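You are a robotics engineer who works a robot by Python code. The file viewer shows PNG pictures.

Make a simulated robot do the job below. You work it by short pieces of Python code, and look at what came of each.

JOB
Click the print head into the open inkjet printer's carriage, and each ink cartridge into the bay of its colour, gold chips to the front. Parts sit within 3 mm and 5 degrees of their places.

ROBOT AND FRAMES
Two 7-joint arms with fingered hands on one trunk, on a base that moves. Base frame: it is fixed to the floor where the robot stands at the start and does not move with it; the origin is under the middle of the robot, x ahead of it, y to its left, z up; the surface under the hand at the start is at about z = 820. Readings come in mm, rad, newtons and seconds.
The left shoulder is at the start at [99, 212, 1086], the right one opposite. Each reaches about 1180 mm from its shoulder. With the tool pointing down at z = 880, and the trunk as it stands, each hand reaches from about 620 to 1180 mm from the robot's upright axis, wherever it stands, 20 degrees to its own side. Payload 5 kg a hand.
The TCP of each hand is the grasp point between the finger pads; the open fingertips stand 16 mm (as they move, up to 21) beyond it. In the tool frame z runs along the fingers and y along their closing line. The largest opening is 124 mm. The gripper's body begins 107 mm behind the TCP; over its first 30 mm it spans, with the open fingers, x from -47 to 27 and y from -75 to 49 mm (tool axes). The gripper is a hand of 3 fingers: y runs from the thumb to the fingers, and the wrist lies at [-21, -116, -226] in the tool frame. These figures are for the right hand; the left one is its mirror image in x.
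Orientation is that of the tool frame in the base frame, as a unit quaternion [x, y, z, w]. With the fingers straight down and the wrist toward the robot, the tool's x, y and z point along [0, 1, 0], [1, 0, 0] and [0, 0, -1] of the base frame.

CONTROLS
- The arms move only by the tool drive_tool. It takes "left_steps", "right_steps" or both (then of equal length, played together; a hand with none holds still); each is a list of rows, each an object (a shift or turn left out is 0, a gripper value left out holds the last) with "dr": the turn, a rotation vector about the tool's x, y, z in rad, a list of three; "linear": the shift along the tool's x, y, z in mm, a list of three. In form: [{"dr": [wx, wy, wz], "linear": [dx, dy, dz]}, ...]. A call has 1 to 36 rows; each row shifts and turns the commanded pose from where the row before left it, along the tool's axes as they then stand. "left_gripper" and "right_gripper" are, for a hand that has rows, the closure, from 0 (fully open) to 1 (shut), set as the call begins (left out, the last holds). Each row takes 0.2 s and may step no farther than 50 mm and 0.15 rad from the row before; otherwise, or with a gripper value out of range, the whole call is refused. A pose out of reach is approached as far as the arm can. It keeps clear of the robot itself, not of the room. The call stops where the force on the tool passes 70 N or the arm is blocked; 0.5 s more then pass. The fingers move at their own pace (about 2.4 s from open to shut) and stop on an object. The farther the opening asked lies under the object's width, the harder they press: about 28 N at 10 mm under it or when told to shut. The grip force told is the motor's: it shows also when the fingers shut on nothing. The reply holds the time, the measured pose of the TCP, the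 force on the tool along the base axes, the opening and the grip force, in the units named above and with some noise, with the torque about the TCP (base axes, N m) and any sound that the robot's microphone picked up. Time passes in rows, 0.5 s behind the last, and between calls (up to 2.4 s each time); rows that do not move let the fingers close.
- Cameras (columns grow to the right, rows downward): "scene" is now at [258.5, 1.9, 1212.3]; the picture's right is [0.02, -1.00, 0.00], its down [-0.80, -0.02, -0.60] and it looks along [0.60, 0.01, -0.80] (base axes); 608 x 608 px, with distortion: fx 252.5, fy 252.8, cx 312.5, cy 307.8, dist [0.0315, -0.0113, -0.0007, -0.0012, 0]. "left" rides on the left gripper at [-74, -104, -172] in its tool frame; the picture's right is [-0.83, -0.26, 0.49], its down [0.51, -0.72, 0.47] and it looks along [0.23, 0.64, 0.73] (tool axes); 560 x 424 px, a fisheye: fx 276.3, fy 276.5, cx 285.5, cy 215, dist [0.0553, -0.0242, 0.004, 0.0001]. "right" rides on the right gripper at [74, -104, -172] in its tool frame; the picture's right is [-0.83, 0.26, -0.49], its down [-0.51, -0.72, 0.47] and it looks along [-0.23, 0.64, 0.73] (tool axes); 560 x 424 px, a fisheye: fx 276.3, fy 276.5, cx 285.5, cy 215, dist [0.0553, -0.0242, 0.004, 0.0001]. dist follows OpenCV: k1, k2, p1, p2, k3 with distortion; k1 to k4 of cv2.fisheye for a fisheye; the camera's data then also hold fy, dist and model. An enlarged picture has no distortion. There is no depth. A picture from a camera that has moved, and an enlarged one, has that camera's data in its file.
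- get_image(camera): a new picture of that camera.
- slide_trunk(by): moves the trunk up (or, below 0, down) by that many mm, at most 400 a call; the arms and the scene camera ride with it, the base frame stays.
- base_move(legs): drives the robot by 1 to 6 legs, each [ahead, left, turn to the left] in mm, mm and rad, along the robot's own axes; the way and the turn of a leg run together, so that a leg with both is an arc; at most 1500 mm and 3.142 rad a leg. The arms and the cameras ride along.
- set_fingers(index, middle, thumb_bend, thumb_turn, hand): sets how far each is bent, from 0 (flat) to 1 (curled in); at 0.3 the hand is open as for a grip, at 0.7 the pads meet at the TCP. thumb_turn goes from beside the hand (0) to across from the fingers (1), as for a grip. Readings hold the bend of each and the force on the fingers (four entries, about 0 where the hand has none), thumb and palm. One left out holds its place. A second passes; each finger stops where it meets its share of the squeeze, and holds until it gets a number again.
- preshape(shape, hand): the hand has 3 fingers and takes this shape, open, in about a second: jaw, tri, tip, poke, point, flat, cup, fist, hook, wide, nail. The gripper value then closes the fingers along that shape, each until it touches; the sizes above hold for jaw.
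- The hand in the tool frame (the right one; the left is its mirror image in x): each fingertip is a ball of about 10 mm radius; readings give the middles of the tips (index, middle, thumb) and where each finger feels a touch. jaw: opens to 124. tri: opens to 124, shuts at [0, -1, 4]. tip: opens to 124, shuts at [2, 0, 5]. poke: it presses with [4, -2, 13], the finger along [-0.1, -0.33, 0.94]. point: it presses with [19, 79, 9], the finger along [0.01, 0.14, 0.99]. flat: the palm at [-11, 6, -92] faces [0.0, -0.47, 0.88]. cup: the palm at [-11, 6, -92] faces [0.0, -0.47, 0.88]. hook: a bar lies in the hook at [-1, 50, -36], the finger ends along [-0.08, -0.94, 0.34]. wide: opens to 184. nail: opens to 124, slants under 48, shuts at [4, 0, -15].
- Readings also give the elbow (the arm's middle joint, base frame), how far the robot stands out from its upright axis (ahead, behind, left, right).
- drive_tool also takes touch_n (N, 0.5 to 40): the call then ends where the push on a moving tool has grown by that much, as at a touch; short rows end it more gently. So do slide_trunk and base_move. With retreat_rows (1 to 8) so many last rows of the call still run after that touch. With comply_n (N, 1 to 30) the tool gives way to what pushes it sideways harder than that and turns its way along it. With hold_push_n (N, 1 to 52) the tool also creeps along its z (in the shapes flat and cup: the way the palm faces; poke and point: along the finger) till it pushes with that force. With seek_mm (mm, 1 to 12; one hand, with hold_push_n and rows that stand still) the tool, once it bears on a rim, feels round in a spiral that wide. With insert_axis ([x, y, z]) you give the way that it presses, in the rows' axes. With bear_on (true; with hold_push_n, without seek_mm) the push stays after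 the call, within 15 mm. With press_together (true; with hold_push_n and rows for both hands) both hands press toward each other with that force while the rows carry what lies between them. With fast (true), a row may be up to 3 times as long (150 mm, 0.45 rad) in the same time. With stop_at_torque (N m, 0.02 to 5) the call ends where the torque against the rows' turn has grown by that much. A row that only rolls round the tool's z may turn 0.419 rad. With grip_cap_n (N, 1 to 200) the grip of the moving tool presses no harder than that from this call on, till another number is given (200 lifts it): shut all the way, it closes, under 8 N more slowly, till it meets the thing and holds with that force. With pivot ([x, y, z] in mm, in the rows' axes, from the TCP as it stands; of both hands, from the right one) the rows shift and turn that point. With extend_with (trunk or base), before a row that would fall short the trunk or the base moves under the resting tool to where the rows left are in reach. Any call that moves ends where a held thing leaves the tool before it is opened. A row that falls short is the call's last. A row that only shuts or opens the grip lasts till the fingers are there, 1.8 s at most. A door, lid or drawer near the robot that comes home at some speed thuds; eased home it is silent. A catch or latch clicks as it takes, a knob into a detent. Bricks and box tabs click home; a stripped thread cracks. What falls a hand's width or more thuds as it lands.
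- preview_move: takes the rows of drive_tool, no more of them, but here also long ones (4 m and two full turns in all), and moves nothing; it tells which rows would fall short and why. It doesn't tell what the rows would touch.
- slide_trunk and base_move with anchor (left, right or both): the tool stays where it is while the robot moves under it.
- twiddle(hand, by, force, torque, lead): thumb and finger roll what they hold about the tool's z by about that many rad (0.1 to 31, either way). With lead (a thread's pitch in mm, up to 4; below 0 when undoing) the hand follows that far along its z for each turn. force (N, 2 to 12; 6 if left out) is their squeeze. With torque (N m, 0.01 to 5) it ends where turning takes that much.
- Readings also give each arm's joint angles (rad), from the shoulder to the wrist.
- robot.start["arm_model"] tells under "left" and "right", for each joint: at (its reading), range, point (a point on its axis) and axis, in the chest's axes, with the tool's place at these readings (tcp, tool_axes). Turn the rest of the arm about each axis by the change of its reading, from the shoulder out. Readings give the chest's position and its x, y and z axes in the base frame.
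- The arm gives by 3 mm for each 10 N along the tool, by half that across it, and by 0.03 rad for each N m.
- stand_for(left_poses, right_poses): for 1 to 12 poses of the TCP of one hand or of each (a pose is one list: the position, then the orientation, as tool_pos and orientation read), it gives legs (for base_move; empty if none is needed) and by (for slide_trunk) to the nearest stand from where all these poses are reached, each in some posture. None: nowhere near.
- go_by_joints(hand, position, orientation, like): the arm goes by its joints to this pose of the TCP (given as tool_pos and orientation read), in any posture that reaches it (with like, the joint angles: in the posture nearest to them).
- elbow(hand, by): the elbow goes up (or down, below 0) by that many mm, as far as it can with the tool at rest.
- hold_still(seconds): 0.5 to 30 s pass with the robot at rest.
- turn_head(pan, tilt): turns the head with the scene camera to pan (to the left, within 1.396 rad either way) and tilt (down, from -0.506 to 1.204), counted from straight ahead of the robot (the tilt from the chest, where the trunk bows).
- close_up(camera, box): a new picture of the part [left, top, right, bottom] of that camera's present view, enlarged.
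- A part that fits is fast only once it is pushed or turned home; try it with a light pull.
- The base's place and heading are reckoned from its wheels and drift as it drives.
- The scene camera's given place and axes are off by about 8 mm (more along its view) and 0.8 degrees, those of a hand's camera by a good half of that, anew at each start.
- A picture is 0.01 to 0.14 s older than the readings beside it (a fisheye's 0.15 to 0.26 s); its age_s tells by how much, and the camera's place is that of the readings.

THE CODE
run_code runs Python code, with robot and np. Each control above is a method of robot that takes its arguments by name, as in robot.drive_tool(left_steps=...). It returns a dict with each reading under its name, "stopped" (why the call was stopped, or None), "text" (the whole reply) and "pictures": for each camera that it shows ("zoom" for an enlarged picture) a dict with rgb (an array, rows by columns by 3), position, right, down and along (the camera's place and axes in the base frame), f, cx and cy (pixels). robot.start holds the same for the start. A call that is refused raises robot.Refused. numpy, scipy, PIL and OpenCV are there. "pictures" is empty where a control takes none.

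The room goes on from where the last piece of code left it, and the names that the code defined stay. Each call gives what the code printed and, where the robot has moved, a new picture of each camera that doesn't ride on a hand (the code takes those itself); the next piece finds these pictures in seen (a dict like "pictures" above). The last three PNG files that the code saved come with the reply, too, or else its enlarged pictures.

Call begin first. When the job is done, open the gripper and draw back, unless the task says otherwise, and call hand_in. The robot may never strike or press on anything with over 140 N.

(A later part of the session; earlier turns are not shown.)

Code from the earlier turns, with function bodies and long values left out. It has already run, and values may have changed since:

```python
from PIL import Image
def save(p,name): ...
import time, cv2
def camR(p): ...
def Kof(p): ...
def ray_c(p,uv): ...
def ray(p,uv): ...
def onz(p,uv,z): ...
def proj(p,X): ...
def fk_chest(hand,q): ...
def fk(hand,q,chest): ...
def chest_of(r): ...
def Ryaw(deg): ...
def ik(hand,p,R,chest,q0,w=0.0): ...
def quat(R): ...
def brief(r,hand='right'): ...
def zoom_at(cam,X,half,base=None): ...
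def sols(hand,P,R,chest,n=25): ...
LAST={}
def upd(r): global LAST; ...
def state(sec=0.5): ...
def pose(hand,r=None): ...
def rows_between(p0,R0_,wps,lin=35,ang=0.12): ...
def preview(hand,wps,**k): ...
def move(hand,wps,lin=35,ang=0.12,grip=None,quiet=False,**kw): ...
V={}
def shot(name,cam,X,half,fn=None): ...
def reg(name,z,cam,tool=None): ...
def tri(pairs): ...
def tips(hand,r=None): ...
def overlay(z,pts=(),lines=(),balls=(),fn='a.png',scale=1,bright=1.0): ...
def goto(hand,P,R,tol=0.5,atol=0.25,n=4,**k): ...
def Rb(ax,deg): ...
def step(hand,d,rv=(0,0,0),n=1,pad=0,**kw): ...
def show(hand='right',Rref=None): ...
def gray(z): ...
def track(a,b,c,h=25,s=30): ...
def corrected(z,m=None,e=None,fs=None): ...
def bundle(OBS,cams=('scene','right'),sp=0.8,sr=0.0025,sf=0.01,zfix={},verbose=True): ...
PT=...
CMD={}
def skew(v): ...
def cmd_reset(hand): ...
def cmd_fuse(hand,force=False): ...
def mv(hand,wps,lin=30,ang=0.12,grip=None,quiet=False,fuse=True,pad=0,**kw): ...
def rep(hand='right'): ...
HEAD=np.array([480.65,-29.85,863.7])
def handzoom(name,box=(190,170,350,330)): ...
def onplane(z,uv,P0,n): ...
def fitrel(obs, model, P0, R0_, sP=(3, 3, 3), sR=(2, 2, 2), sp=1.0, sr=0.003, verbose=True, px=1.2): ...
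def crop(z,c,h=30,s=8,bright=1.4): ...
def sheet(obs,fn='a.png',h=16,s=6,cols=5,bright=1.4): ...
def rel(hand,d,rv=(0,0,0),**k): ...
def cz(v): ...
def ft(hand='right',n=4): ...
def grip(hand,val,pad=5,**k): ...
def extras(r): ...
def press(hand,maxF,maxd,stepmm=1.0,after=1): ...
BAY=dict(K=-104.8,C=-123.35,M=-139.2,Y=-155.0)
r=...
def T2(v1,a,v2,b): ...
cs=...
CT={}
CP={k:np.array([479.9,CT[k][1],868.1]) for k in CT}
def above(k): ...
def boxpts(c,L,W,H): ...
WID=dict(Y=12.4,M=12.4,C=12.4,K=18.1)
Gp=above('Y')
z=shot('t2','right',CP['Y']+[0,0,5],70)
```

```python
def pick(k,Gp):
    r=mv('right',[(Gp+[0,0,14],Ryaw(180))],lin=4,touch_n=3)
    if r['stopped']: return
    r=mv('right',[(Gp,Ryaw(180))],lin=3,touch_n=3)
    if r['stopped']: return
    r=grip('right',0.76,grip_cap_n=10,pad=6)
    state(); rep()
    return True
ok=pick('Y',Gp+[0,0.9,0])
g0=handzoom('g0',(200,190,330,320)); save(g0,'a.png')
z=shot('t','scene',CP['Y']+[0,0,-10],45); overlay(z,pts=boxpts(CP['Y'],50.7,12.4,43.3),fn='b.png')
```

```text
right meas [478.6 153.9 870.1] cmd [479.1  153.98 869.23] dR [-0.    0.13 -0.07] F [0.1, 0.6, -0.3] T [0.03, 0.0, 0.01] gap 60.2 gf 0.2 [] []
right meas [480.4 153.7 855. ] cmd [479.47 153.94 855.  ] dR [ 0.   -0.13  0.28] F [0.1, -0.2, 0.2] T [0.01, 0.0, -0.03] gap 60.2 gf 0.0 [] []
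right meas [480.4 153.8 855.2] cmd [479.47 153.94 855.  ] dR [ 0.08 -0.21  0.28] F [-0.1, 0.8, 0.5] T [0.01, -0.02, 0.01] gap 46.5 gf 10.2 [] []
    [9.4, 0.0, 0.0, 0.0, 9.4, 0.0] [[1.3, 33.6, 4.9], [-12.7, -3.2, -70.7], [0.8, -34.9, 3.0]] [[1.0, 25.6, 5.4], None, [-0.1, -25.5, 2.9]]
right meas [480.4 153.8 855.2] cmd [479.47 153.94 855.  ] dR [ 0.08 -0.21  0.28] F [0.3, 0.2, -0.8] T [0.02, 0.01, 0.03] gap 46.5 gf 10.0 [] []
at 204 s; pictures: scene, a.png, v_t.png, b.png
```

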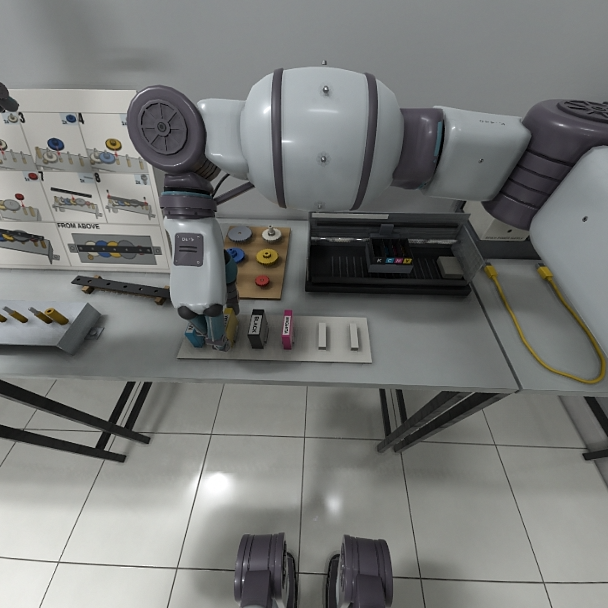

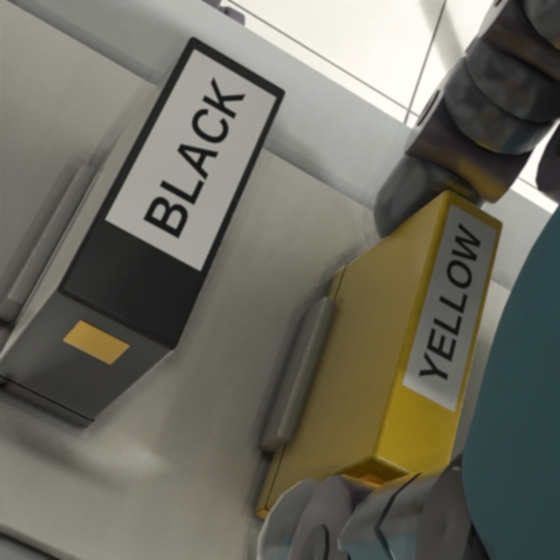

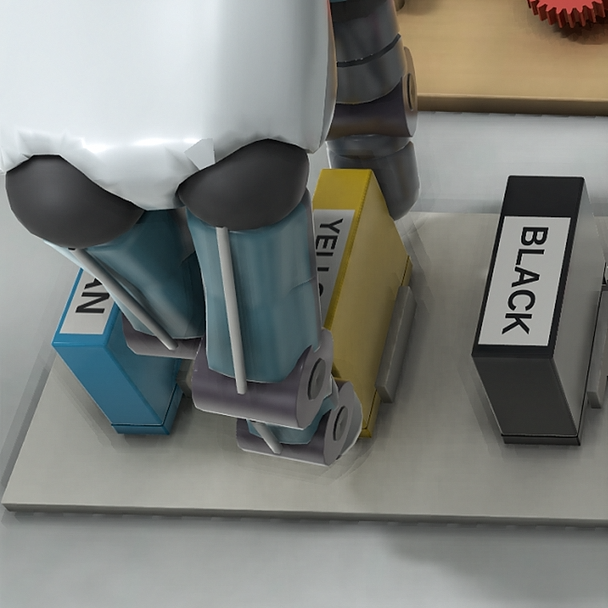

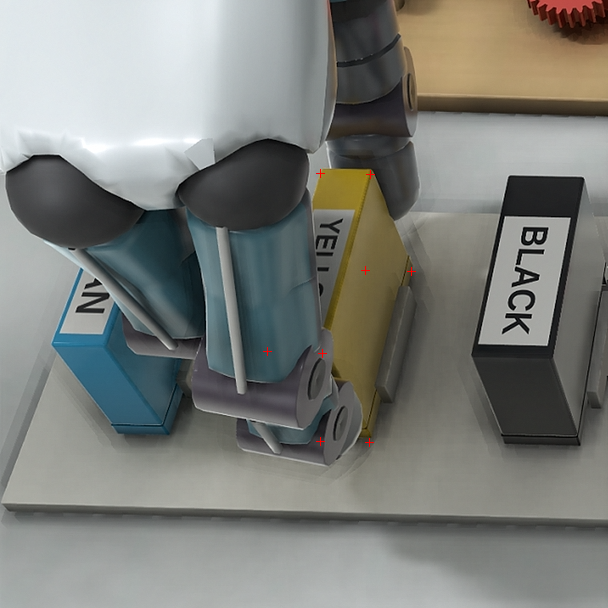

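```python
def lift():
    r=rel('right',[0,0,16],lin=4); r=rel('right',[0,0,80],lin=20,fuse=True)
def carry(k):
    T=np.array([635.3,BAY[k]-0.3,0])
    r=mv('right',[([520,0,990],Ryaw(140)),([560,-80,1000],Ryaw(90)),([615,-130,1000],Ryaw(35)),(T+[0,0,995],Ryaw(0))],lin=22,ang=0.1)
    r=mv('right',[(T+[0,0,975],Ryaw(0))],lin=10)
    r=mv('right',[(T+[0,0,962],Ryaw(0))],lin=7)
    print(LAST['right_joint angles'],LAST['right_fingertips'],LAST['right_touch'])
lift()
g1=handzoom('g1',(200,190,330,320))
carry('Y')
r=mv('right',[(np.array([635.3,BAY['Y']-0.3,945]),Ryaw(0))],lin=6,touch_n=2.5)
r=mv('right',[(np.array([635.3,BAY['Y']-0.3,934]),Ryaw(0))],lin=3,touch_n=2.5); state()
g2=handzoom('g2',(200,190,330,320)); Image.fromarray(np.hstack([g0['rgb'],g1['rgb'],g2['rgb']])).save('a.png')
z=shot('cs','scene',[635,-135,912],38)
z=shot('cr','right',[630,-135,905],65)
```

```text
right meas [480.4 154.4 873.6] cmd [479.47 153.94 871.  ] dR [ 0.08 -0.21  0.12] F [0.4, -0.1, 0.5] T [-0.02, 0.0, 0.01] gap 46.5 gf 10.0 [] []
right meas [479.2 152.8 952.5] cmd [479.36 153.62 951.4 ] dR [ 0.06 -0.17  0.23] F [-0.5, 0.1, 0.8] T [0.01, -0.02, 0.03] gap 46.5 gf 9.8 [] []
right meas [ 636.3 -153.4  996.9] cmd [ 635.83 -154.56  995.74] dR [ 0.25 -0.05  0.09] F [0.5, 0.8, -0.7] T [0.0, 0.01, 0.02] gap 46.5 gf 10.9 [] []
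right meas [ 634.2 -156.2  973.9] cmd [ 635.   -155.55  974.62] dR [ 0.12 -0.    0.15] F [-0.5, -0.9, -0.3] T [0.05, 0.02, -0.01] gap 46.5 gf 10.2 [] []
right meas [ 635.6 -154.2  962.6] cmd [ 635.41 -155.03  962.12] dR [0.14 0.   0.13] F [-1.0, 0.6, -0.1] T [-0.02, -0.02, 0.02] gap 46.2 gf 9.8 [] []
[2.569, 0.998, -1.721, 2.323, 1.194, -1.398, 1.368] [[-0.4, 32.7, 4.5], [-12.7, -3.2, -70.7], [0.1, -34.5, 2.9]] [[-0.3, 25.6, 5.1], None, [0.7, -25.6, 2.2]]
right meas [ 635.9 -155.6  946.2] cmd [ 635.44 -155.34  945.24] dR [0.15 0.01 0.14] F [-0.2, -0.3, -0.8] T [-0.01, 0.02, -0.03] gap 46.2 gf 9.7 [] []
right meas [ 636.  -156.2  932.4] cmd [ 635.44 -155.45  933.68] dR [ 0.14 -0.    0.14] F [0.8, 0.4, -0.7] T [-0.03, 0.03, 0.01] gap 46.2 gf 10.3 [] []
at 218 s; pictures: scene, a.png, v_cs.png, v_cr.png
```

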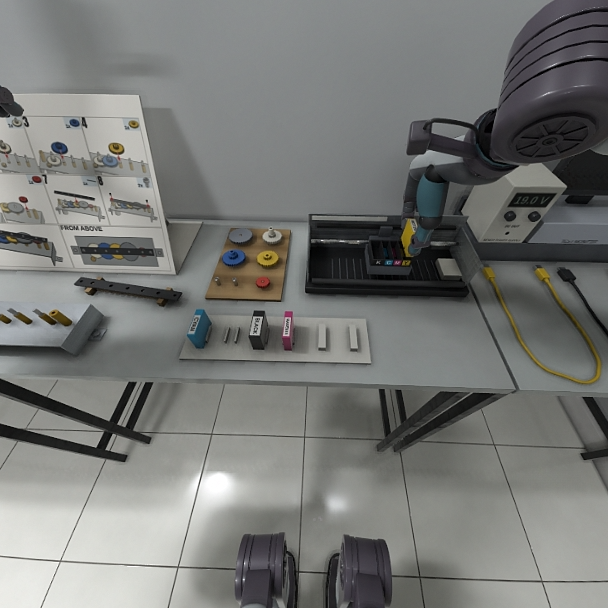

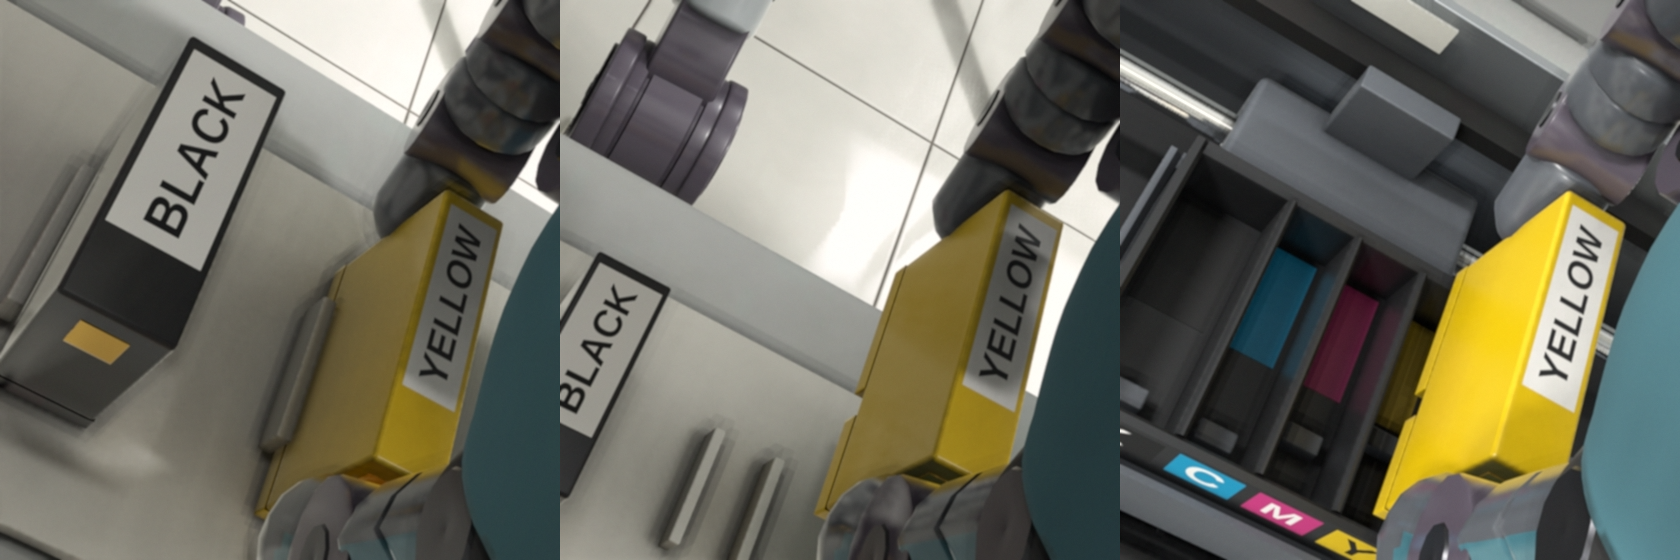

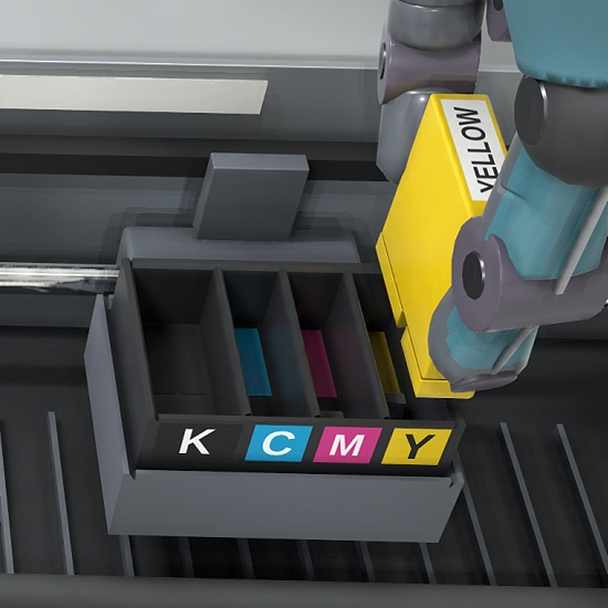

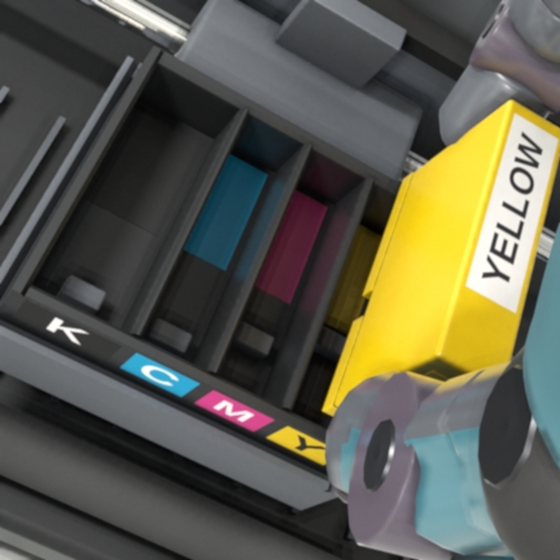

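```python
lab={'LC_tl':((317,336),(226,404)),'LC_tr':((378,337),(289,433)),'LC_br':((366,376),(269,446)),'LC_bl':((307,375),(208,417)),
'LM_tl':((389,338),(300,439)),'LM_tr':((452,340),(363,469)),'LM_br':((438,379),(342,481)),'LM_bl':((378,377),(282,451)),
'LY_tl':((464,341),(374,474)),'LY_tr':((526,342),(436,503)),'LY_br':((511,381),(413,513)),'LY_bl':((451,379),(354,485))}
for k,(a_,b_) in lab.items():
    PT[k]=T2('hs4',a_,'hr4',b_); print(k,PT[k])
for k,(a_,b_) in {'S_fl':((177,159),(238,83)),'D1':((277,171),(331,145)),'D2':((347,172),(394,180)),'D3':((415,175),(454,213))}.items(): PT[k]=T2('hs4',a_,'hr4',b_)
def cmodel(k):
    w=WID[k]/2; lw=w-1.25 if k!='K' else 8.0; L=25.35; H=43.3
    return dict(t_fl=(L,w,0),t_fr=(L,-w,0),t_nl=(-L,w,0),t_nr=(-L,-w,0),b_fl=(L,w,-H),b_nl=(-L,w,-H),b_nr=(-L,-w,-H),l_fl=(22.85,lw,0.1),l_fr=(22.85,-lw,0.1),l_nl=(-12.85,lw,0.1),l_nr=(-12.85,-lw,0.1))
ob={'cs':dict(C_fl=(98,294),Cb_nl=(108,534),Cb_nr=(439,543),T_fl=(210,153),T_fr=(306,155),S_fl=(124,257),D1=(218,269),D2=(283,270),D3=(347,273),LC_tl=(255,424),LC_tr=(313,425),LC_br=(302,462),LC_bl=(246,460),LM_br=(370,463),LY_bl=(381,463),LY_tr=(451,430),LY_br=(439,466),
  t_fl=(432,94),t_fr=(488,96),l_fl=(440,99),l_fr=(485,100),l_nl=(472,200),b_nl=(415,397),b_nr=(472,398),b_fl=(376,247)),
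 'cr':dict(C_fl=(128,57),S_fl=(156,46),D1=(243,110),D2=(306,145),D3=(369,179),T_fr=(406,37),LC_tl=(139,351),LC_tr=(199,382),LC_br=(179,398),LC_bl=(120,367),LM_tl=(213,390),LM_tr=(275,420),LM_br=(253,435),LM_bl=(194,404),
  t_fl=(511,99),l_fl=(515,113),l_fr=(557,139),l_nl=(466,287),l_nr=(516,314),t_nl=(437,360),b_nl=(322,411),b_fl=(402,178))}
sheet(ob,h=12,s=6,cols=8,bright=1.2)
def fitc(k,ob):
    P,R,E=fitrel(ob,cmodel(k),CMD['right']['p']+[-0.3,0.3,13.1],np.eye(3),sR=(3,3,3))
    B=P+R@[0,0,-43.3]; print('bottom centre',B,'to go',np.array([635.0,BAY[k],896.2])-B,'TCP cmd',CMD['right']['p']); return P,R,B
P,R,B=fitc('Y',ob)
```

```text
LC_tl [ 606.41 -116.66  894.91]
LC_tr [ 606.52 -129.67  894.9 ]
LC_br [ 606.1 -129.9  884. ]
LC_bl [ 606.23 -117.03  883.8 ]
LM_tl [ 606.43 -132.05  894.76]
LM_tr [ 606.43 -145.55  894.59]
LM_br [ 606.05 -145.85  883.67]
LM_bl [ 606.42 -132.74  883.49]
LY_tl [ 606.55 -148.14  894.26]
LY_tr [ 606.54 -161.52  894.42]
LY_br [ 606.31 -161.9   883.35]
LY_bl [ 606.36 -148.64  883.44]
cs {'C_fl': (-0.6, 0.0), 'Cb_nl': (-0.0, -0.4), 'Cb_nr': (-0.7, -0.7), 'T_fl': (1.0, -0.2), 'T_fr': (-0.6, -0.0), 'S_fl': (-0.2, 0.3), 'D1': (0.5, -0.1), 'D2': (0.4, -0.1), 'D3': (-0.4, -0.1), 'LC_tl': (0.2, 0.3), 'LC_tr': (-0.6, 0.3), 'LC_br': (-0.4, -0.3), 'LC_bl': (-0.3, 0.7), 'LM_br': (0.3, 1.5), 'LY_bl': (0.9, 1.6), 'LY_tr': (1.3, 0.1), 'LY_br': (0.2, 0.4), 't_fl': (0.0, -1.6), 't_fr': (-0.2, -2.5), 'l_fl': (0.0, -0.0), 'l_fr': (-0.3, -0.1), 'l_nl': (1.1, 2.2), 'b_nl': (0.4, -1.4), 'b_nr': (-1.5, -1.1), 'b_fl': (-0.6, 1.4)}
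cr {'C_fl': (-0.6, -1.0), 'S_fl': (-1.7, 0.8), 'D1': (3.4, -0.4), 'D2': (3.5, 0.5), 'D3': (0.4, 0.7), 'T_fr': (-0.3, -6.3), 'LC_tl': (-3.5, 1.0), 'LC_tr': (0.7, 0.4), 'LC_br': (2.1, 0.1), 'LC_bl': (-0.0, 1.6), 'LM_tl': (-2.2, -1.5), 'LM_tr': (-0.5, -0.4), 'LM_br': (0.7, -1.3), 'LM_bl': (0.1, -0.6), 't_fl': (-0.1, 0.7), 'l_fl': (-1.2, 0.5), 'l_fr': (0.6, 0.3), 'l_nl': (-0.9, 1.2), 'l_nr': (-0.9, 1.0), 't_nl': (0.9, -2.8), 'b_nl': (1.1, -1.3), 'b_fl': (-0.3, 3.0)}
P [ 633.75 -157.72  945.75] rot [ 0.26 -1.3   0.34] sd [0.31 0.21 0.34 0.24 0.29 0.23]
bottom centre [ 634.74 -157.52  902.46] to go [ 0.26  2.52 -6.26] TCP cmd [ 635.44 -155.45  933.68]
at 218 s; pictures: a.png
```

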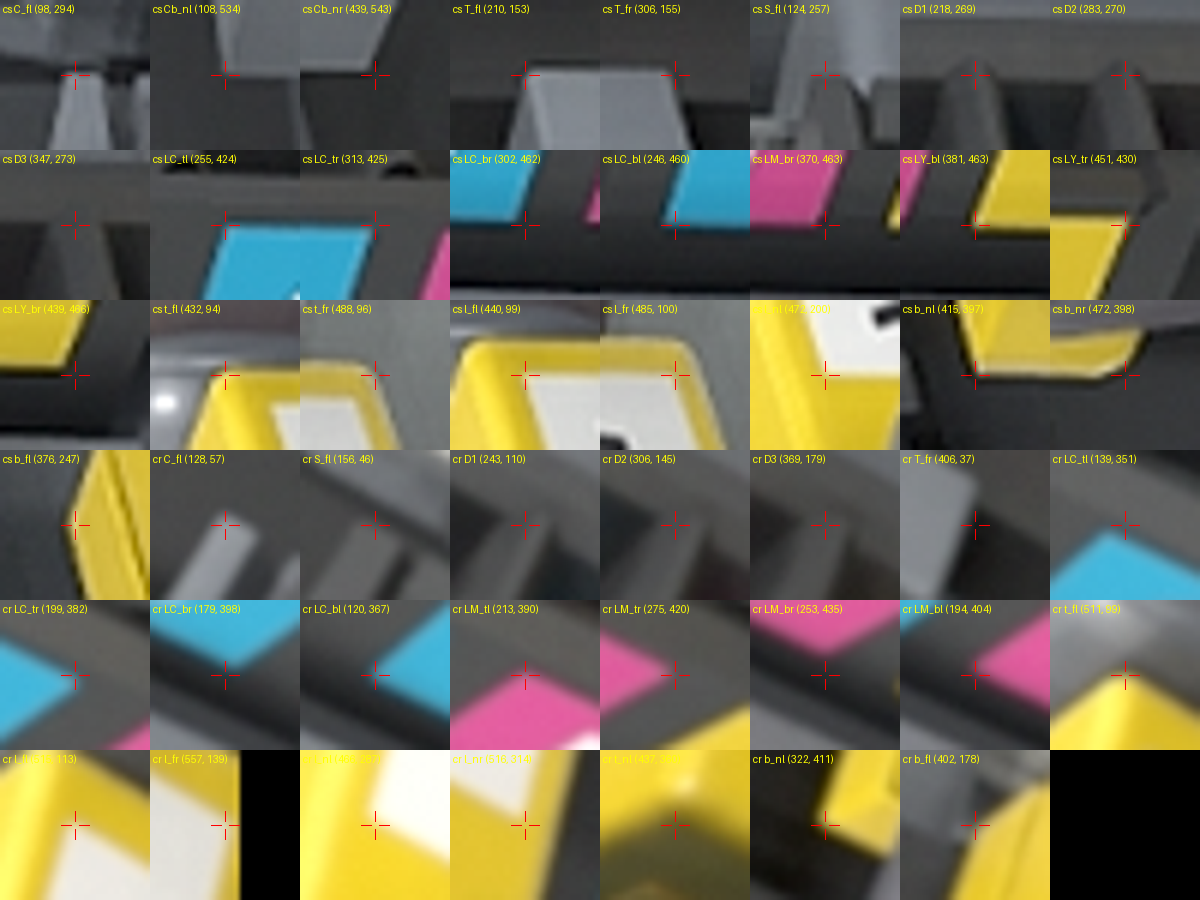

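```python
def match(zo,uvo,zn,guess,h=9,s=12):
    A=zo['rgb'].astype(np.float32); B=zn['rgb'].astype(np.float32)
    T=cv2.getRectSubPix(A,(2*h+1,2*h+1),(float(uvo[0]),float(uvo[1]))); S=cv2.getRectSubPix(B,(2*(h+s)+1,)*2,(float(guess[0]),float(guess[1])))
    m=cv2.matchTemplate(S,T,cv2.TM_CCOEFF_NORMED); _,mx,_,(i,j)=cv2.minMaxLoc(m); dx=dy=0
    if 0<i<2*s: dx=0.5*(m[j,i-1]-m[j,i+1])/(m[j,i-1]-2*m[j,i]+m[j,i+1])
    if 0<j<2*s: dy=0.5*(m[j-1,i]-m[j+1,i])/(m[j-1,i]-2*m[j,i]+m[j+1,i])
    return (round(float(guess[0]+i+dx-s),1),round(float(guess[1]+j+dy-s),1)),mx
def retrack(ob,ren,model,P,R,thr=0.85):
    out={}
    for v,vn in ren.items():
        zn=corrected(V[vn]); H,W=zn['rgb'].shape[:2]; out[vn]={}
        for k,uv in ob[v].items():
            g=proj(zn,P+R@np.array(model[k]) if k in model else PT[k])[0]
            if not(5<g[0]<W-5 and 5<g[1]<H-5): continue
            q,sc=match(V[v],uv,V[vn],g)
            if sc>thr: out[vn][k]=q
    return out
obY=ob
r=rel('right',[0.7,2.5,-3],rv=(0,0.8,0),lin=2,touch_n=2.5); state()
shot('cs2','scene',[635,-135,912],38); shot('cr2','right',[630,-135,905],65)
ob2=retrack(obY,{'cs':'cs2','cr':'cr2'},cmodel('Y'),P+[0.9,2.5,-3],Rb('y',0.8)@R)
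P,R,B=fitc('Y',ob2)
```

```text
right meas [ 637.  -151.9  930.7] cmd [ 636.14 -152.95  930.68] dR [-0.11 -0.07 -0.51] F [0.4, 0.5, -0.5] T [0.03, -0.01, -0.03] gap 46.1 gf 9.9 [] []
cs2 {'C_fl': (-0.6, 0.1), 'Cb_nl': (-0.1, -0.4), 'Cb_nr': (-0.8, -0.7), 'T_fl': (0.9, -0.1), 'T_fr': (-0.8, -0.2), 'S_fl': (-0.2, 0.4), 'D1': (0.4, -0.3), 'D2': (0.5, 0.0), 'D3': (-0.3, -0.1), 'LC_tl': (0.1, 0.4), 'LC_tr': (-0.7, 0.2), 'LC_br': (-0.4, -0.4), 'LC_bl': (-0.3, 0.6), 'LM_br': (0.2, 1.4), 'LY_bl': (0.8, 1.7), 'LY_tr': (1.3, -0.1), 'LY_br': (0.0, 0.3), 't_fl': (-0.2, -1.7), 't_fr': (0.0, -2.4), 'l_fl': (-0.1, 0.0), 'l_fr': (-0.3, -0.2), 'l_nl': (1.5, 2.5), 'b_nl': (0.7, -1.2), 'b_nr': (-1.2, -0.4), 'b_fl': (-0.5, 1.2)}
cr2 {'C_fl': (-0.6, -0.9), 'S_fl': (-2.3, 1.7), 'D1': (3.5, -0.3), 'D2': (3.4, 0.5), 'D3': (0.4, 0.6), 'T_fr': (-0.3, -6.9), 'LC_tl': (-3.0, 1.2), 'LC_tr': (1.3, 0.5), 'LC_br': (1.9, 0.0), 'LC_bl': (-0.1, 1.4), 'LM_tl': (-1.6, -1.3), 'LM_tr': (-0.1, -0.1), 'LM_br': (0.3, -1.5), 'LM_bl': (-0.1, -0.9), 't_fl': (-0.5, 0.3), 'l_fl': (-1.6, 0.1), 'l_fr': (3.4, 1.0), 'l_nl': (-1.2, 1.2), 'l_nr': (-1.0, 0.6), 't_nl': (1.0, -2.7), 'b_nl': (0.9, -1.4), 'b_fl': (-0.7, 2.7)}
P [ 635.41 -155.49  943.08] rot [-0.24 -0.51  0.52] sd [0.3  0.21 0.34 0.24 0.28 0.23]
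bottom centre [ 635.8  -155.67  899.78] to go [-0.8   0.67 -3.58] TCP cmd [ 636.14 -152.95  930.68]
at 219 s; pictures: scene, v_cs2.png, v_cr2.png
```

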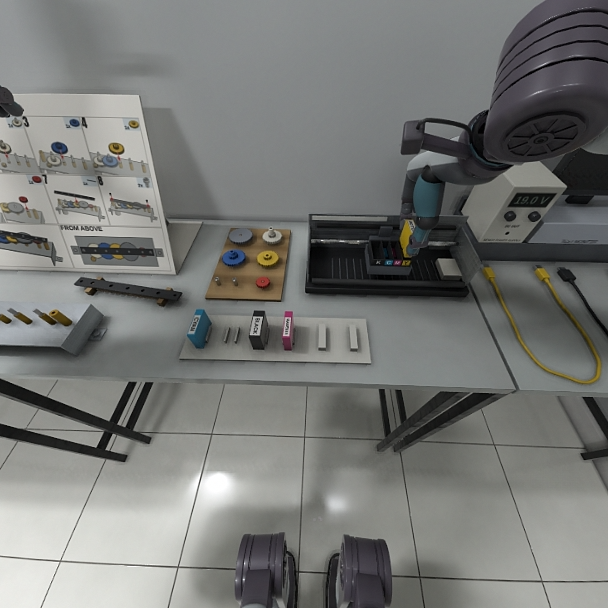

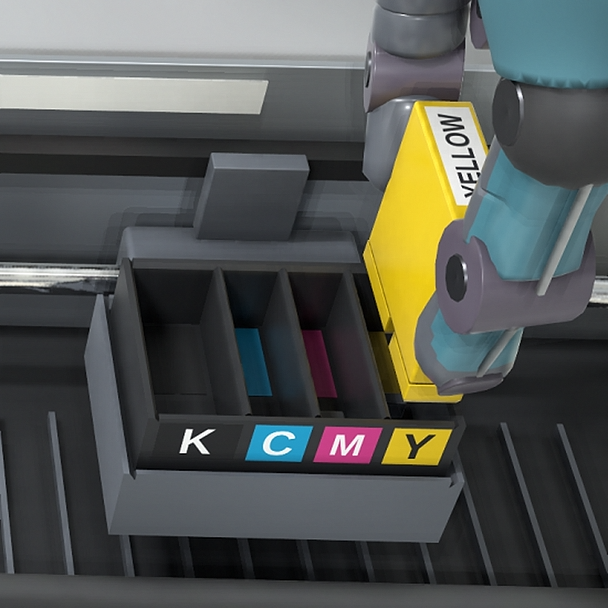

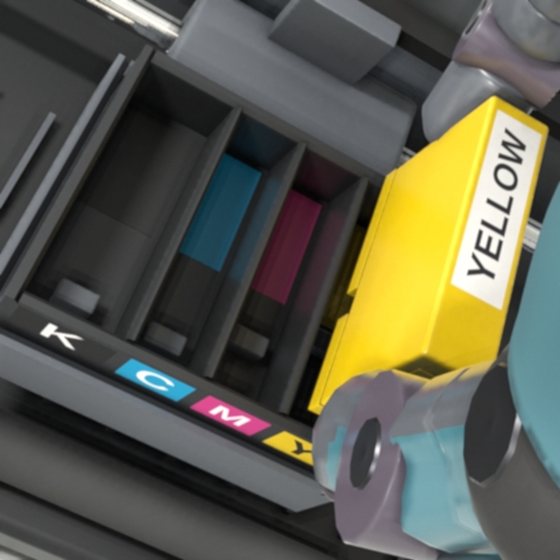

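```python
def lower(total,chunk=4,tn=3):
    d=0
    while d<total-0.01:
        s=min(chunk,total-d); r=rel('right',[0,0,-s],lin=1,touch_n=tn,pad=2,quiet=True); d+=s
        print(d,'meas',pose('right')[0],'cmd',CMD['right']['p'],'F',r.get('right_mean force',r['right_ft_force']),'T',r['right_wrist_torque'],r['right_finger forces'],extras(r))
        if r['stopped']: return False
    return True
r=rel('right',[-0.6,0.65,-1.5],rv=(0,0,-0.4),lin=1.5,touch_n=3)
lower(22)
shot('cs3','scene',[635,-135,912],38); shot('cr3','right',[630,-135,905],65)
print(LAST['right_touch'])
```

```text
right meas [ 636.3 -152.5  928.5] cmd [ 635.54 -152.3   929.18] dR [-0.11 -0.07 -0.11] F [-0.3, 0.8, -0.7] T [-0.02, 0.0, 0.02] gap 46.1 gf 10.2 [] []
4 meas [ 636.3 -153.1  926.6] cmd [ 635.54 -152.3   925.18] F [-0.04, 0.27, 0.3] T [0.04, -0.02, 0.01] [10.1, 0.1, 0.1, 0.0, 9.9, 0.0] []
8 meas [ 636.3 -152.2  921.8] cmd [ 635.54 -152.3   921.18] F [0.36, -0.04, 1.59] T [-0.02, -0.01, 0.0] [10.1, 0.1, 0.0, 0.1, 10.0, 0.0] []
12 meas [ 636.  -153.   918.4] cmd [ 635.54 -152.3   917.18] F [0.33, 0.4, 2.07] T [0.04, 0.02, 0.02] [10.3, 0.0, 0.1, 0.1, 9.9, 0.1] []
16 meas [ 635. -154.  915.] cmd [ 635.54 -152.3   913.18] F [0.9, 0.28, 3.81] T [0.02, -0.01, 0.02] [10.6, 0.1, 0.0, 0.0, 9.8, 0.0] []
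20 meas [ 635.  -152.1  914.4] cmd [ 635.54 -152.3   914.4 ] F [1.0, 0.3, 1.5] T [0.02, -0.02, -0.01] [10.6, 0.0, 0.0, 0.1, 9.8, 0.1] ["stopped in row 5 (right hand): the force on the tool changed by as much as was asked; the commanded pose now lies on the row's line, as far along as the tool got"]
[[0.9, 25.8, 5.3], None, [0.2, -26.0, 3.1]]
at 227 s; pictures: scene, v_cs3.png, v_cr3.png
```

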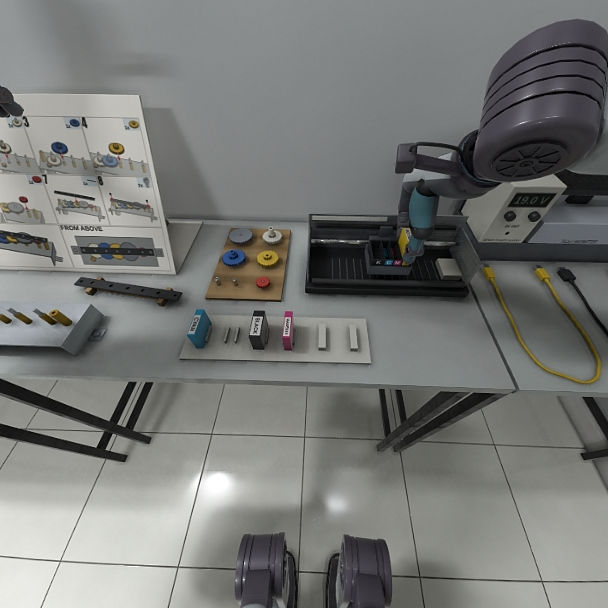

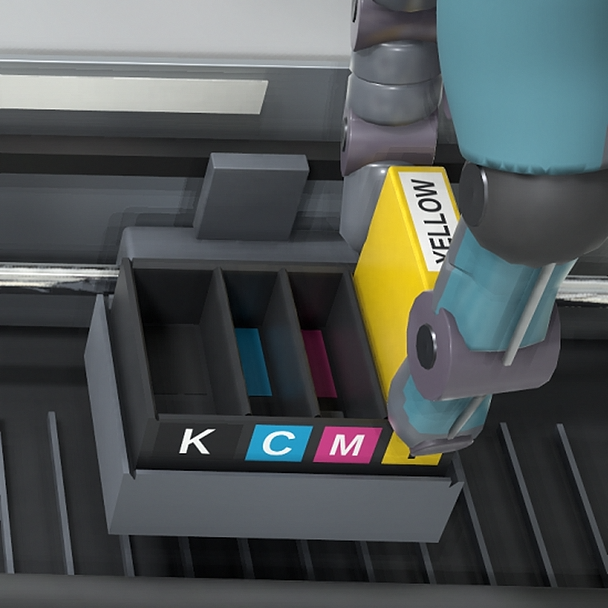

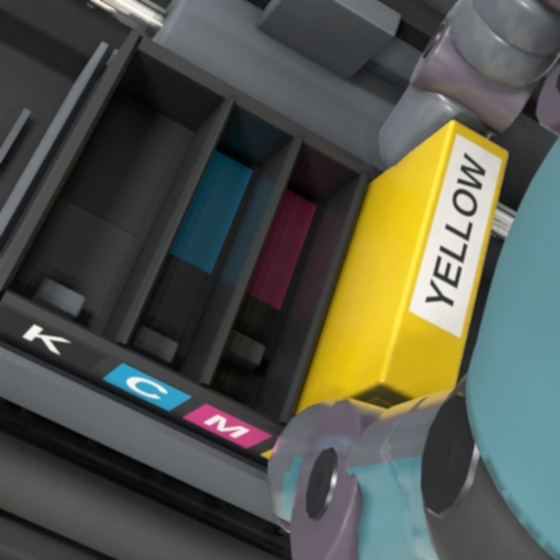

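```python
ob3=retrack(obY,{'cs':'cs3','cr':'cr3'},cmodel('Y'),P+[-0.6,0.65,-16],R,thr=0.88)
P3,R3,B3=fitc('Y',ob3)
Pn,Rn,En=fitrel(obY,cmodel('Y'),np.array([633.75,-157.7,945.75]),np.eye(3),sR=(3,3,3),verbose=False)
zc=corrected(V['cr'],e=En['cr']); print('notch',(onplane(zc,[(362,294),(353,321),(369,299),(361,317)],Pn+Rn@[0,6.2,0],Rn[:,1])-Pn)@Rn)
for n,(a_,b_) in dict(Ykey_fl=((154,270),(446,303)),Ykey_fr=((193,271),(412,294))).items(): print(n,T2('s_head',a_,'r180_head',b_)-HEAD)
print(T2('s_head',(402,218),'r180_head',(191,308))-HEAD, T2('s_head',(440,219),'r180_head',(152,298))-HEAD)
print(ft(n=3))
```

```text
cs3 {'C_fl': (-0.8, 0.1), 'Cb_nl': (-0.1, -0.2), 'Cb_nr': (-0.5, -0.8), 'T_fl': (0.8, -0.2), 'T_fr': (-1.0, -0.2), 'S_fl': (-0.5, 0.4), 'D1': (0.6, -0.1), 'D2': (0.4, 0.0), 'LC_tl': (0.2, 0.4), 'LC_tr': (-0.5, 0.1), 'LC_br': (-0.5, -0.2), 'LC_bl': (-0.5, 0.7), 'LM_br': (0.5, 1.4), 'LY_bl': (0.6, 1.8), 'LY_br': (0.3, 0.2), 't_fl': (-0.3, -0.8), 't_fr': (0.2, -2.4), 'l_fl': (-0.0, 0.6), 'l_fr': (0.2, 0.0), 'l_nl': (1.2, 1.4), 'b_nl': (-0.4, -6.9)}
cr3 {'C_fl': (-0.9, -0.7), 'D1': (3.1, -0.3), 'D2': (3.4, 0.7), 'T_fr': (-0.6, -6.1), 'LC_tl': (-3.2, 1.3), 'LC_tr': (1.0, 0.8), 'LC_br': (2.2, 0.2), 'LC_bl': (-0.2, 1.7), 'LM_tl': (-2.0, -1.1), 'LM_br': (0.7, -1.3), 'LM_bl': (0.1, -0.6), 't_fl': (-0.5, 1.8), 'l_fl': (-1.6, 1.5), 'l_nl': (-0.9, 0.9), 'l_nr': (-0.2, 0.2), 't_nl': (1.1, -3.6)}
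P [ 634.82 -154.44  926.34] rot [-1.77 -0.08  0.16] sd [0.46 0.31 0.56 0.45 0.57 0.34]
bottom centre [ 634.88 -155.78  883.06] to go [ 0.12  0.78 13.14] TCP cmd [ 635.54 -152.3   914.4 ]
P [ 633.76 -157.73  945.74] rot [ 0.26 -1.31  0.34] sd [0.31 0.21 0.34 0.24 0.29 0.23]
notch [[ -1.44   6.2  -43.82]
 [ -7.36   6.2  -43.65]
 [ -3.98   6.2  -38.91]
 [ -7.52   6.2  -39.95]]
Ykey_fl [  4.95  29.95 -10.59]
Ykey_fr [  5.08  22.16 -10.77]
[ 20.05 -19.77 -12.11] [ 20.09 -27.4  -12.16]
(array([ 0.29, -0.04,  1.  ]), array([-0.01, -0.01,  0.01]))
at 229 s; pictures: scene
```

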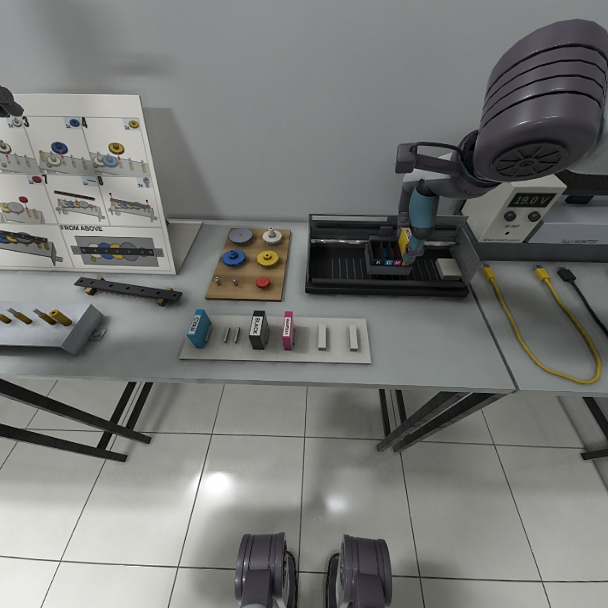

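```python
def release():
    r=grip('right',0.555,pad=4); print(extras(r))
    r=rel('right',[0,0,30],lin=5); r=rel('right',[0,0,30],lin=15,fuse=True)
release()
state(); shot('cs4','scene',[635,-135,905],38); shot('cr4','right',[630,-135,905],55)
```

```text
right meas [ 634.9 -152.1  914.1] cmd [ 635.54 -152.3   914.4 ] dR [-0.19 -0.15  0.06] F [-0.1, 0.0, 0.2] T [0.07, 0.0, 0.01] gap 55.2 gf 0.0 [] []
    [0.0, 0.0, 0.0, 0.0, 0.0, 0.1] [[0.1, 36.9, 4.9], [-12.9, -4.3, -56.9], [0.5, -40.0, 2.6]] None
[]
right meas [ 635.5 -152.5  942.4] cmd [ 635.54 -152.3   944.4 ] dR [-0.27 -0.23  0.06] F [-0.9, -0.5, 0.3] T [0.04, -0.02, -0.02] gap 55.2 gf 0.0 [] []
right meas [ 634.9 -152.7  973.7] cmd [ 635.35 -152.4   973.92] dR [-0.22 -0.19  0.05] F [0.7, 0.7, 1.2] T [-0.01, 0.0, -0.01] gap 55.2 gf 0.0 [] []
at 234 s; pictures: scene, v_cs4.png, v_cr4.png
```

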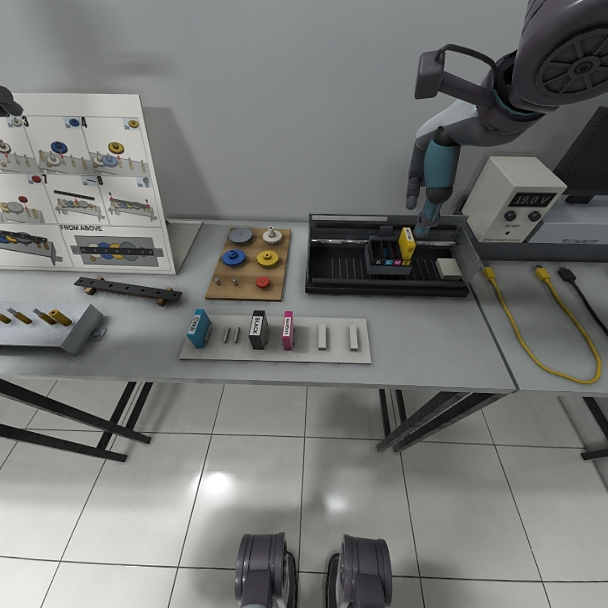

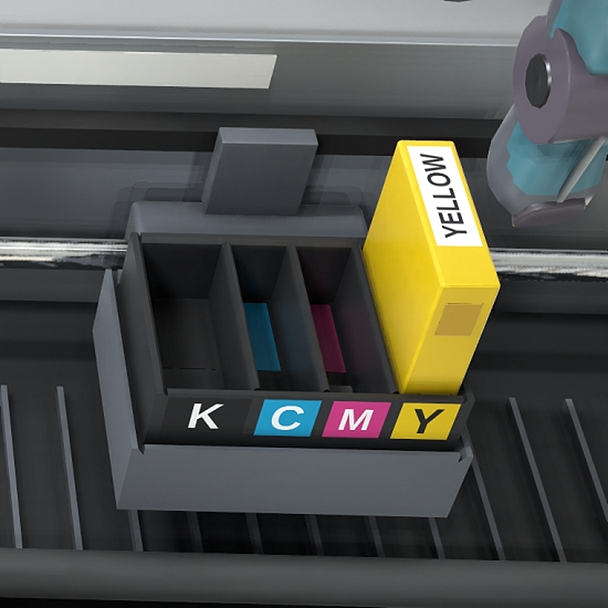

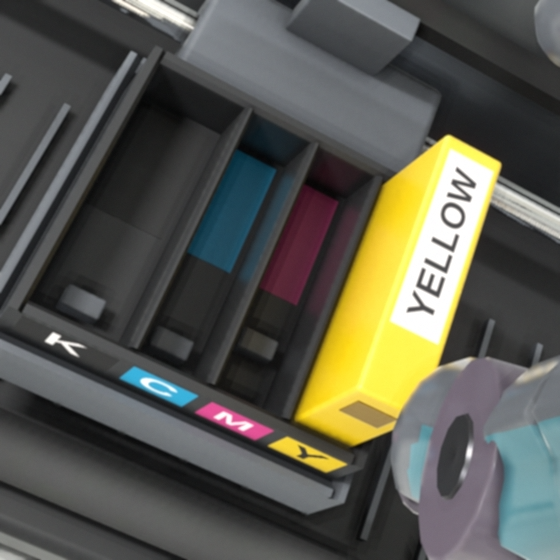

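```python
obT={'cs':{k:v for k,v in obY['cs'].items() if not k.startswith('b_')},'cr':{k:v for k,v in obY['cr'].items() if not k.startswith('b_')}}
ob4=retrack(obT,{'cs':'cs4','cr':'cr4'},cmodel('Y'),P3,R3,thr=0.8)
ob4['cs4'].update(t_nl=(441,286),t_nr=(499,288),l_nr=(483,247)); ob4['cr4'].update(l_fr=(492,171))
P4,R4,B4=fitc('Y',ob4)
def topress(k,ztop):
    r=upd(robot.preshape(shape='poke',hand='right')); state()
    tgt=np.array([635.0,BAY[k],ztop]); tip=np.array([4.3,4.5,14.5])
    r=mv('right',[(tgt-Ryaw(0)@tip+[0,0,22],Ryaw(0))],lin=10)
    r=mv('right',[(tgt-Ryaw(0)@tip+[0,0,7],Ryaw(0))],lin=5,touch_n=2.5)
    r=rel('right',[0,0,-12],lin=1,touch_n=2)
    print(r.get('right_touch'),r['right_finger forces'],r['right_fingertips'],extras(r))
    return r
def press(hand,maxF,maxd,stepmm=1.0,after=1):
    clicked=0; d=0
    while d<maxd:
        c=CMD[hand]; r=upd(robot.drive_tool(**{hand+'_steps':[{'linear':[float(v) for v in c['R'].T@[0,0,-stepmm]]}]+[{'linear':[0,0,0]}]*2})); d+=stepmm; c['p']=c['p']+[0,0,-stepmm]
        Fm=np.array(r.get(hand+'_mean force',r[hand+'_ft_force'])); ex=extras(r)
        print(d,pose(hand)[0],'F',Fm,'T',r[hand+'_wrist_torque'],r.get(hand+'_touch'),ex)
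        if any('heard' in e.lower() for e in ex) or clicked: clicked+=1
        if r['stopped'] or np.linalg.norm(Fm)>maxF or clicked>after: break
    return clicked
r=topress('Y',P4[2])
z=shot('t','scene',[635,-135,915],38)
```

```text
cs4 {'C_fl': (-0.8, 0.0), 'Cb_nl': (-0.1, -0.4), 'Cb_nr': (-0.9, -0.9), 'T_fl': (0.8, -0.2), 'T_fr': (-1.2, -0.3), 'S_fl': (-0.5, 0.5), 'D1': (0.3, -0.2), 'D2': (0.1, -0.1), 'LC_tl': (-0.2, 0.2), 'LC_tr': (-0.8, 0.2), 'LC_br': (-0.5, -0.4), 'LC_bl': (-0.5, 0.5), 'LM_br': (0.2, 1.4), 'LY_bl': (0.7, 1.1), 'LY_tr': (1.1, -0.3), 'LY_br': (-0.1, 0.1), 't_fr': (0.0, -2.0), 'l_fl': (0.1, -0.5), 'l_fr': (-0.3, 0.4), 'l_nl': (0.7, 1.8), 't_nl': (1.6, -1.0), 't_nr': (0.8, -1.1), 'l_nr': (-0.8, 1.4)}
cr4 {'C_fl': (-0.1, -0.3), 'D1': (3.5, 0.4), 'D2': (3.4, 1.7), 'T_fr': (-0.8, -4.6), 'LC_tl': (-3.0, 1.6), 'LC_tr': (1.2, 0.7), 'LC_br': (2.2, 0.3), 'LC_bl': (-0.2, 1.7), 'LM_tl': (-1.8, -1.1), 'LM_tr': (-0.1, -0.3), 'LM_br': (0.2, -1.4), 'LM_bl': (-0.2, -0.7), 'l_fl': (-0.6, 1.0), 'l_fr': (0.7, 1.0), 'l_nl': (-0.6, -1.2), 'l_nr': (-1.7, -1.0)}
P [ 635.72 -154.85  925.47] rot [ 1.09 -0.99  0.23] sd [0.32 0.2  0.36 1.19 0.36 0.27]
bottom centre [ 636.46 -154.03  882.18] to go [-1.46 -0.97 14.02] TCP cmd [ 635.35 -152.4   973.92]
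right meas [ 629.5 -158.5  960.5] cmd [ 630.27 -159.11  961.36] dR [-0.14 -0.27  0.14] F [-0.3, 0.8, 0.7] T [0.0, 0.03, 0.03] gap 0.0 gf 0.0 [] []
right meas [ 631.2 -159.7  947.6] cmd [ 630.65 -159.39  947.16] dR [-0.14 -0.27 -0.  ] F [0.3, -0.3, -0.4] T [0.0, -0.03, 0.0] gap 0.0 gf 0.0 [] []
right meas [ 631.6 -160.4  942.4] cmd [ 630.65 -159.39  942.4 ] dR [-0.14 -0.27 -0.  ] F [-0.1, 0.7, 1.2] T [-0.02, -0.01, 0.01] gap 0.0 gf 0.0 ["stopped in row 6 (right hand): the force on the tool changed by as much as was asked; the commanded pose now lies on the row's line, as far along as the tool got"] []
[[8.1, 4.6, 15.4], None, None] [0.6, 0.1, 0.0, 0.0, 0.0, 0.0] [[5.3, 1.1, 4.2], [-13.8, -4.1, -55.8], [8.0, -4.0, -50.1]] ["stopped in row 6 (right hand): the force on the tool changed by as much as was asked; the commanded pose now lies on the row's line, as far along as the tool got"]
at 239 s; pictures: scene, v_t.png
```

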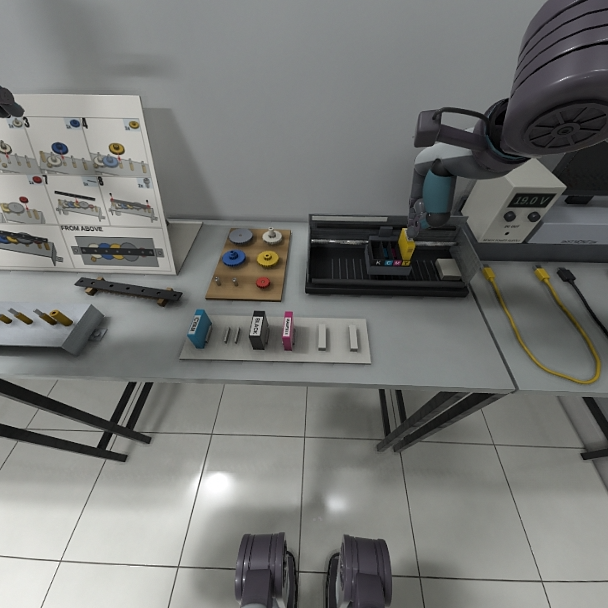

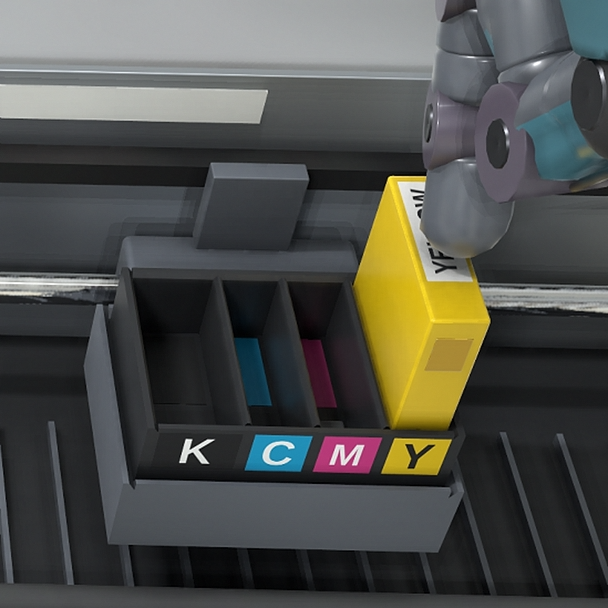

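```python
press('right',18,16)
z=shot('t','scene',[635,-135,915],38)
```

```text
1.0 [ 631.2 -160.3  942. ] F [ 0.37 -0.21  2.01] T [0.01, -0.03, -0.01] [[8.4, 6.3, 15.8], None, None] []
2.0 [ 631.  -160.2  943.4] F [-0.05 -0.59  4.06] T [0.03, -0.03, 0.0] [[6.9, 6.0, 13.8], None, None] []
3.0 [ 631.  -159.9  943.3] F [0.21 0.08 5.76] T [0.03, -0.06, -0.01] [[8.3, 6.4, 14.5], None, None] []
4.0 [ 630.4 -158.   943.4] F [ 1.08 -0.09  7.61] T [0.07, -0.04, -0.01] [[8.8, 4.3, 14.9], None, None] []
5.0 [ 631.2 -159.4  942. ] F [ 1.09 -0.51  6.7 ] T [0.08, -0.03, 0.03] [[8.0, 4.4, 14.6], None, None] []
6.0 [ 631.4 -158.5  939.7] F [-0.58 -0.26  6.45] T [0.04, -0.05, 0.01] [[7.5, 6.3, 15.4], None, None] ['heard: snap']
7.0 [ 630.9 -158.6  935.6] F [ 0.59 -0.43  2.05] T [0.02, 0.02, 0.03] None []
at 246 s; pictures: scene, v_t.png
```

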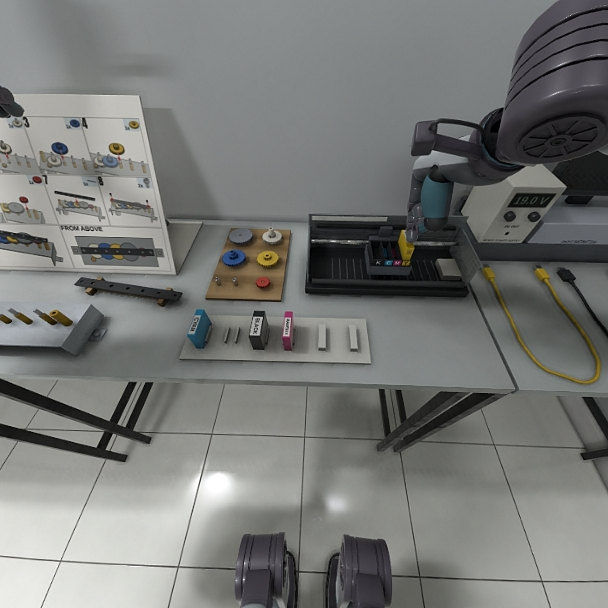

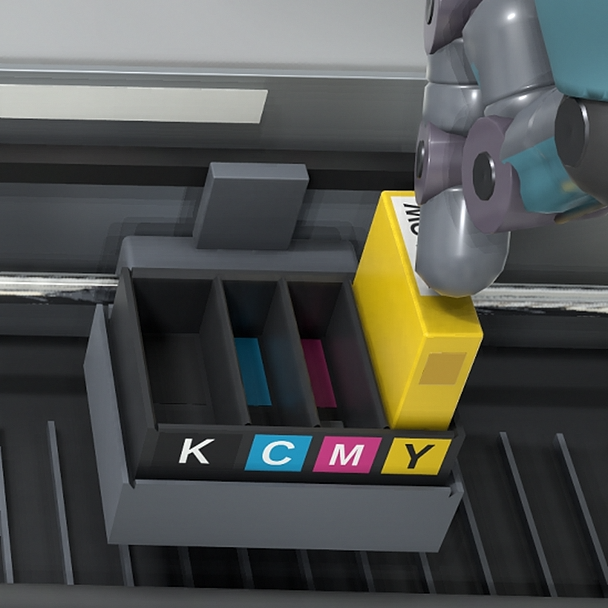

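```python
print(LAST['right_fingertips'],LAST['right_bend'])
press('right',8,6)
print(LAST['right_fingertips'],LAST['right_bend'])
r=rel('right',[0,0,15],lin=4,quiet=True); print(extras(r)); r=mv('right',[([635,-150,985],Ryaw(0))],lin=15); state()
shot('cs5','scene',[635,-135,905],38); shot('cr5','right',[630,-135,905],55)
obS={'cs':ob4['cs4'],'cr':ob4['cr4']}; V['csS']=V['cs4']; V['crS']=V['cr4']; obS={'csS':ob4['cs4'],'crS':ob4['cr4']}
ob5=retrack(obS,{'csS':'cs5','crS':'cr5'},cmodel('Y'),np.array([635,-155,921.6]),np.eye(3),thr=0.8)
P5,R5,E5=fitrel(ob5,cmodel('Y'),np.array([635,-155,921.6]),np.eye(3),verbose=False)
```

```text
[[6.3, -7.7, 0.4], [-13.8, -4.1, -55.8], [7.7, -3.5, -49.9]] [0.74, 0.93, 1.0, 1.0]
1.0 [ 629.5 -158.2  938.2] F [-2.92  0.54  7.02] T [0.06, 0.03, 0.01] [[8.2, 3.9, 15.3], None, None] []
2.0 [ 629.3 -158.4  938. ] F [-2.46  0.47  9.99] T [0.08, 0.01, 0.07] [[8.1, 3.7, 14.9], None, None] []
[[5.3, -0.4, 3.9], [-13.8, -4.1, -55.8], [7.7, -3.5, -49.9]] [0.71, 0.93, 1.0, 1.0]
[]
right meas [ 635.8 -150.   984.6] cmd [ 635.17 -149.98  984.72] dR [-0.27 -0.27  0.13] F [0.7, -0.3, 1.0] T [0.0, 0.0, 0.0] gap 0.0 gf 0.0 [] []
P [ 635.38 -154.97  921.22] rot [ 2.71 -0.66  0.01] sd [0.32 0.21 0.37 1.24 0.38 0.29]
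at 251 s; pictures: scene, v_cs5.png, v_cr5.png
```

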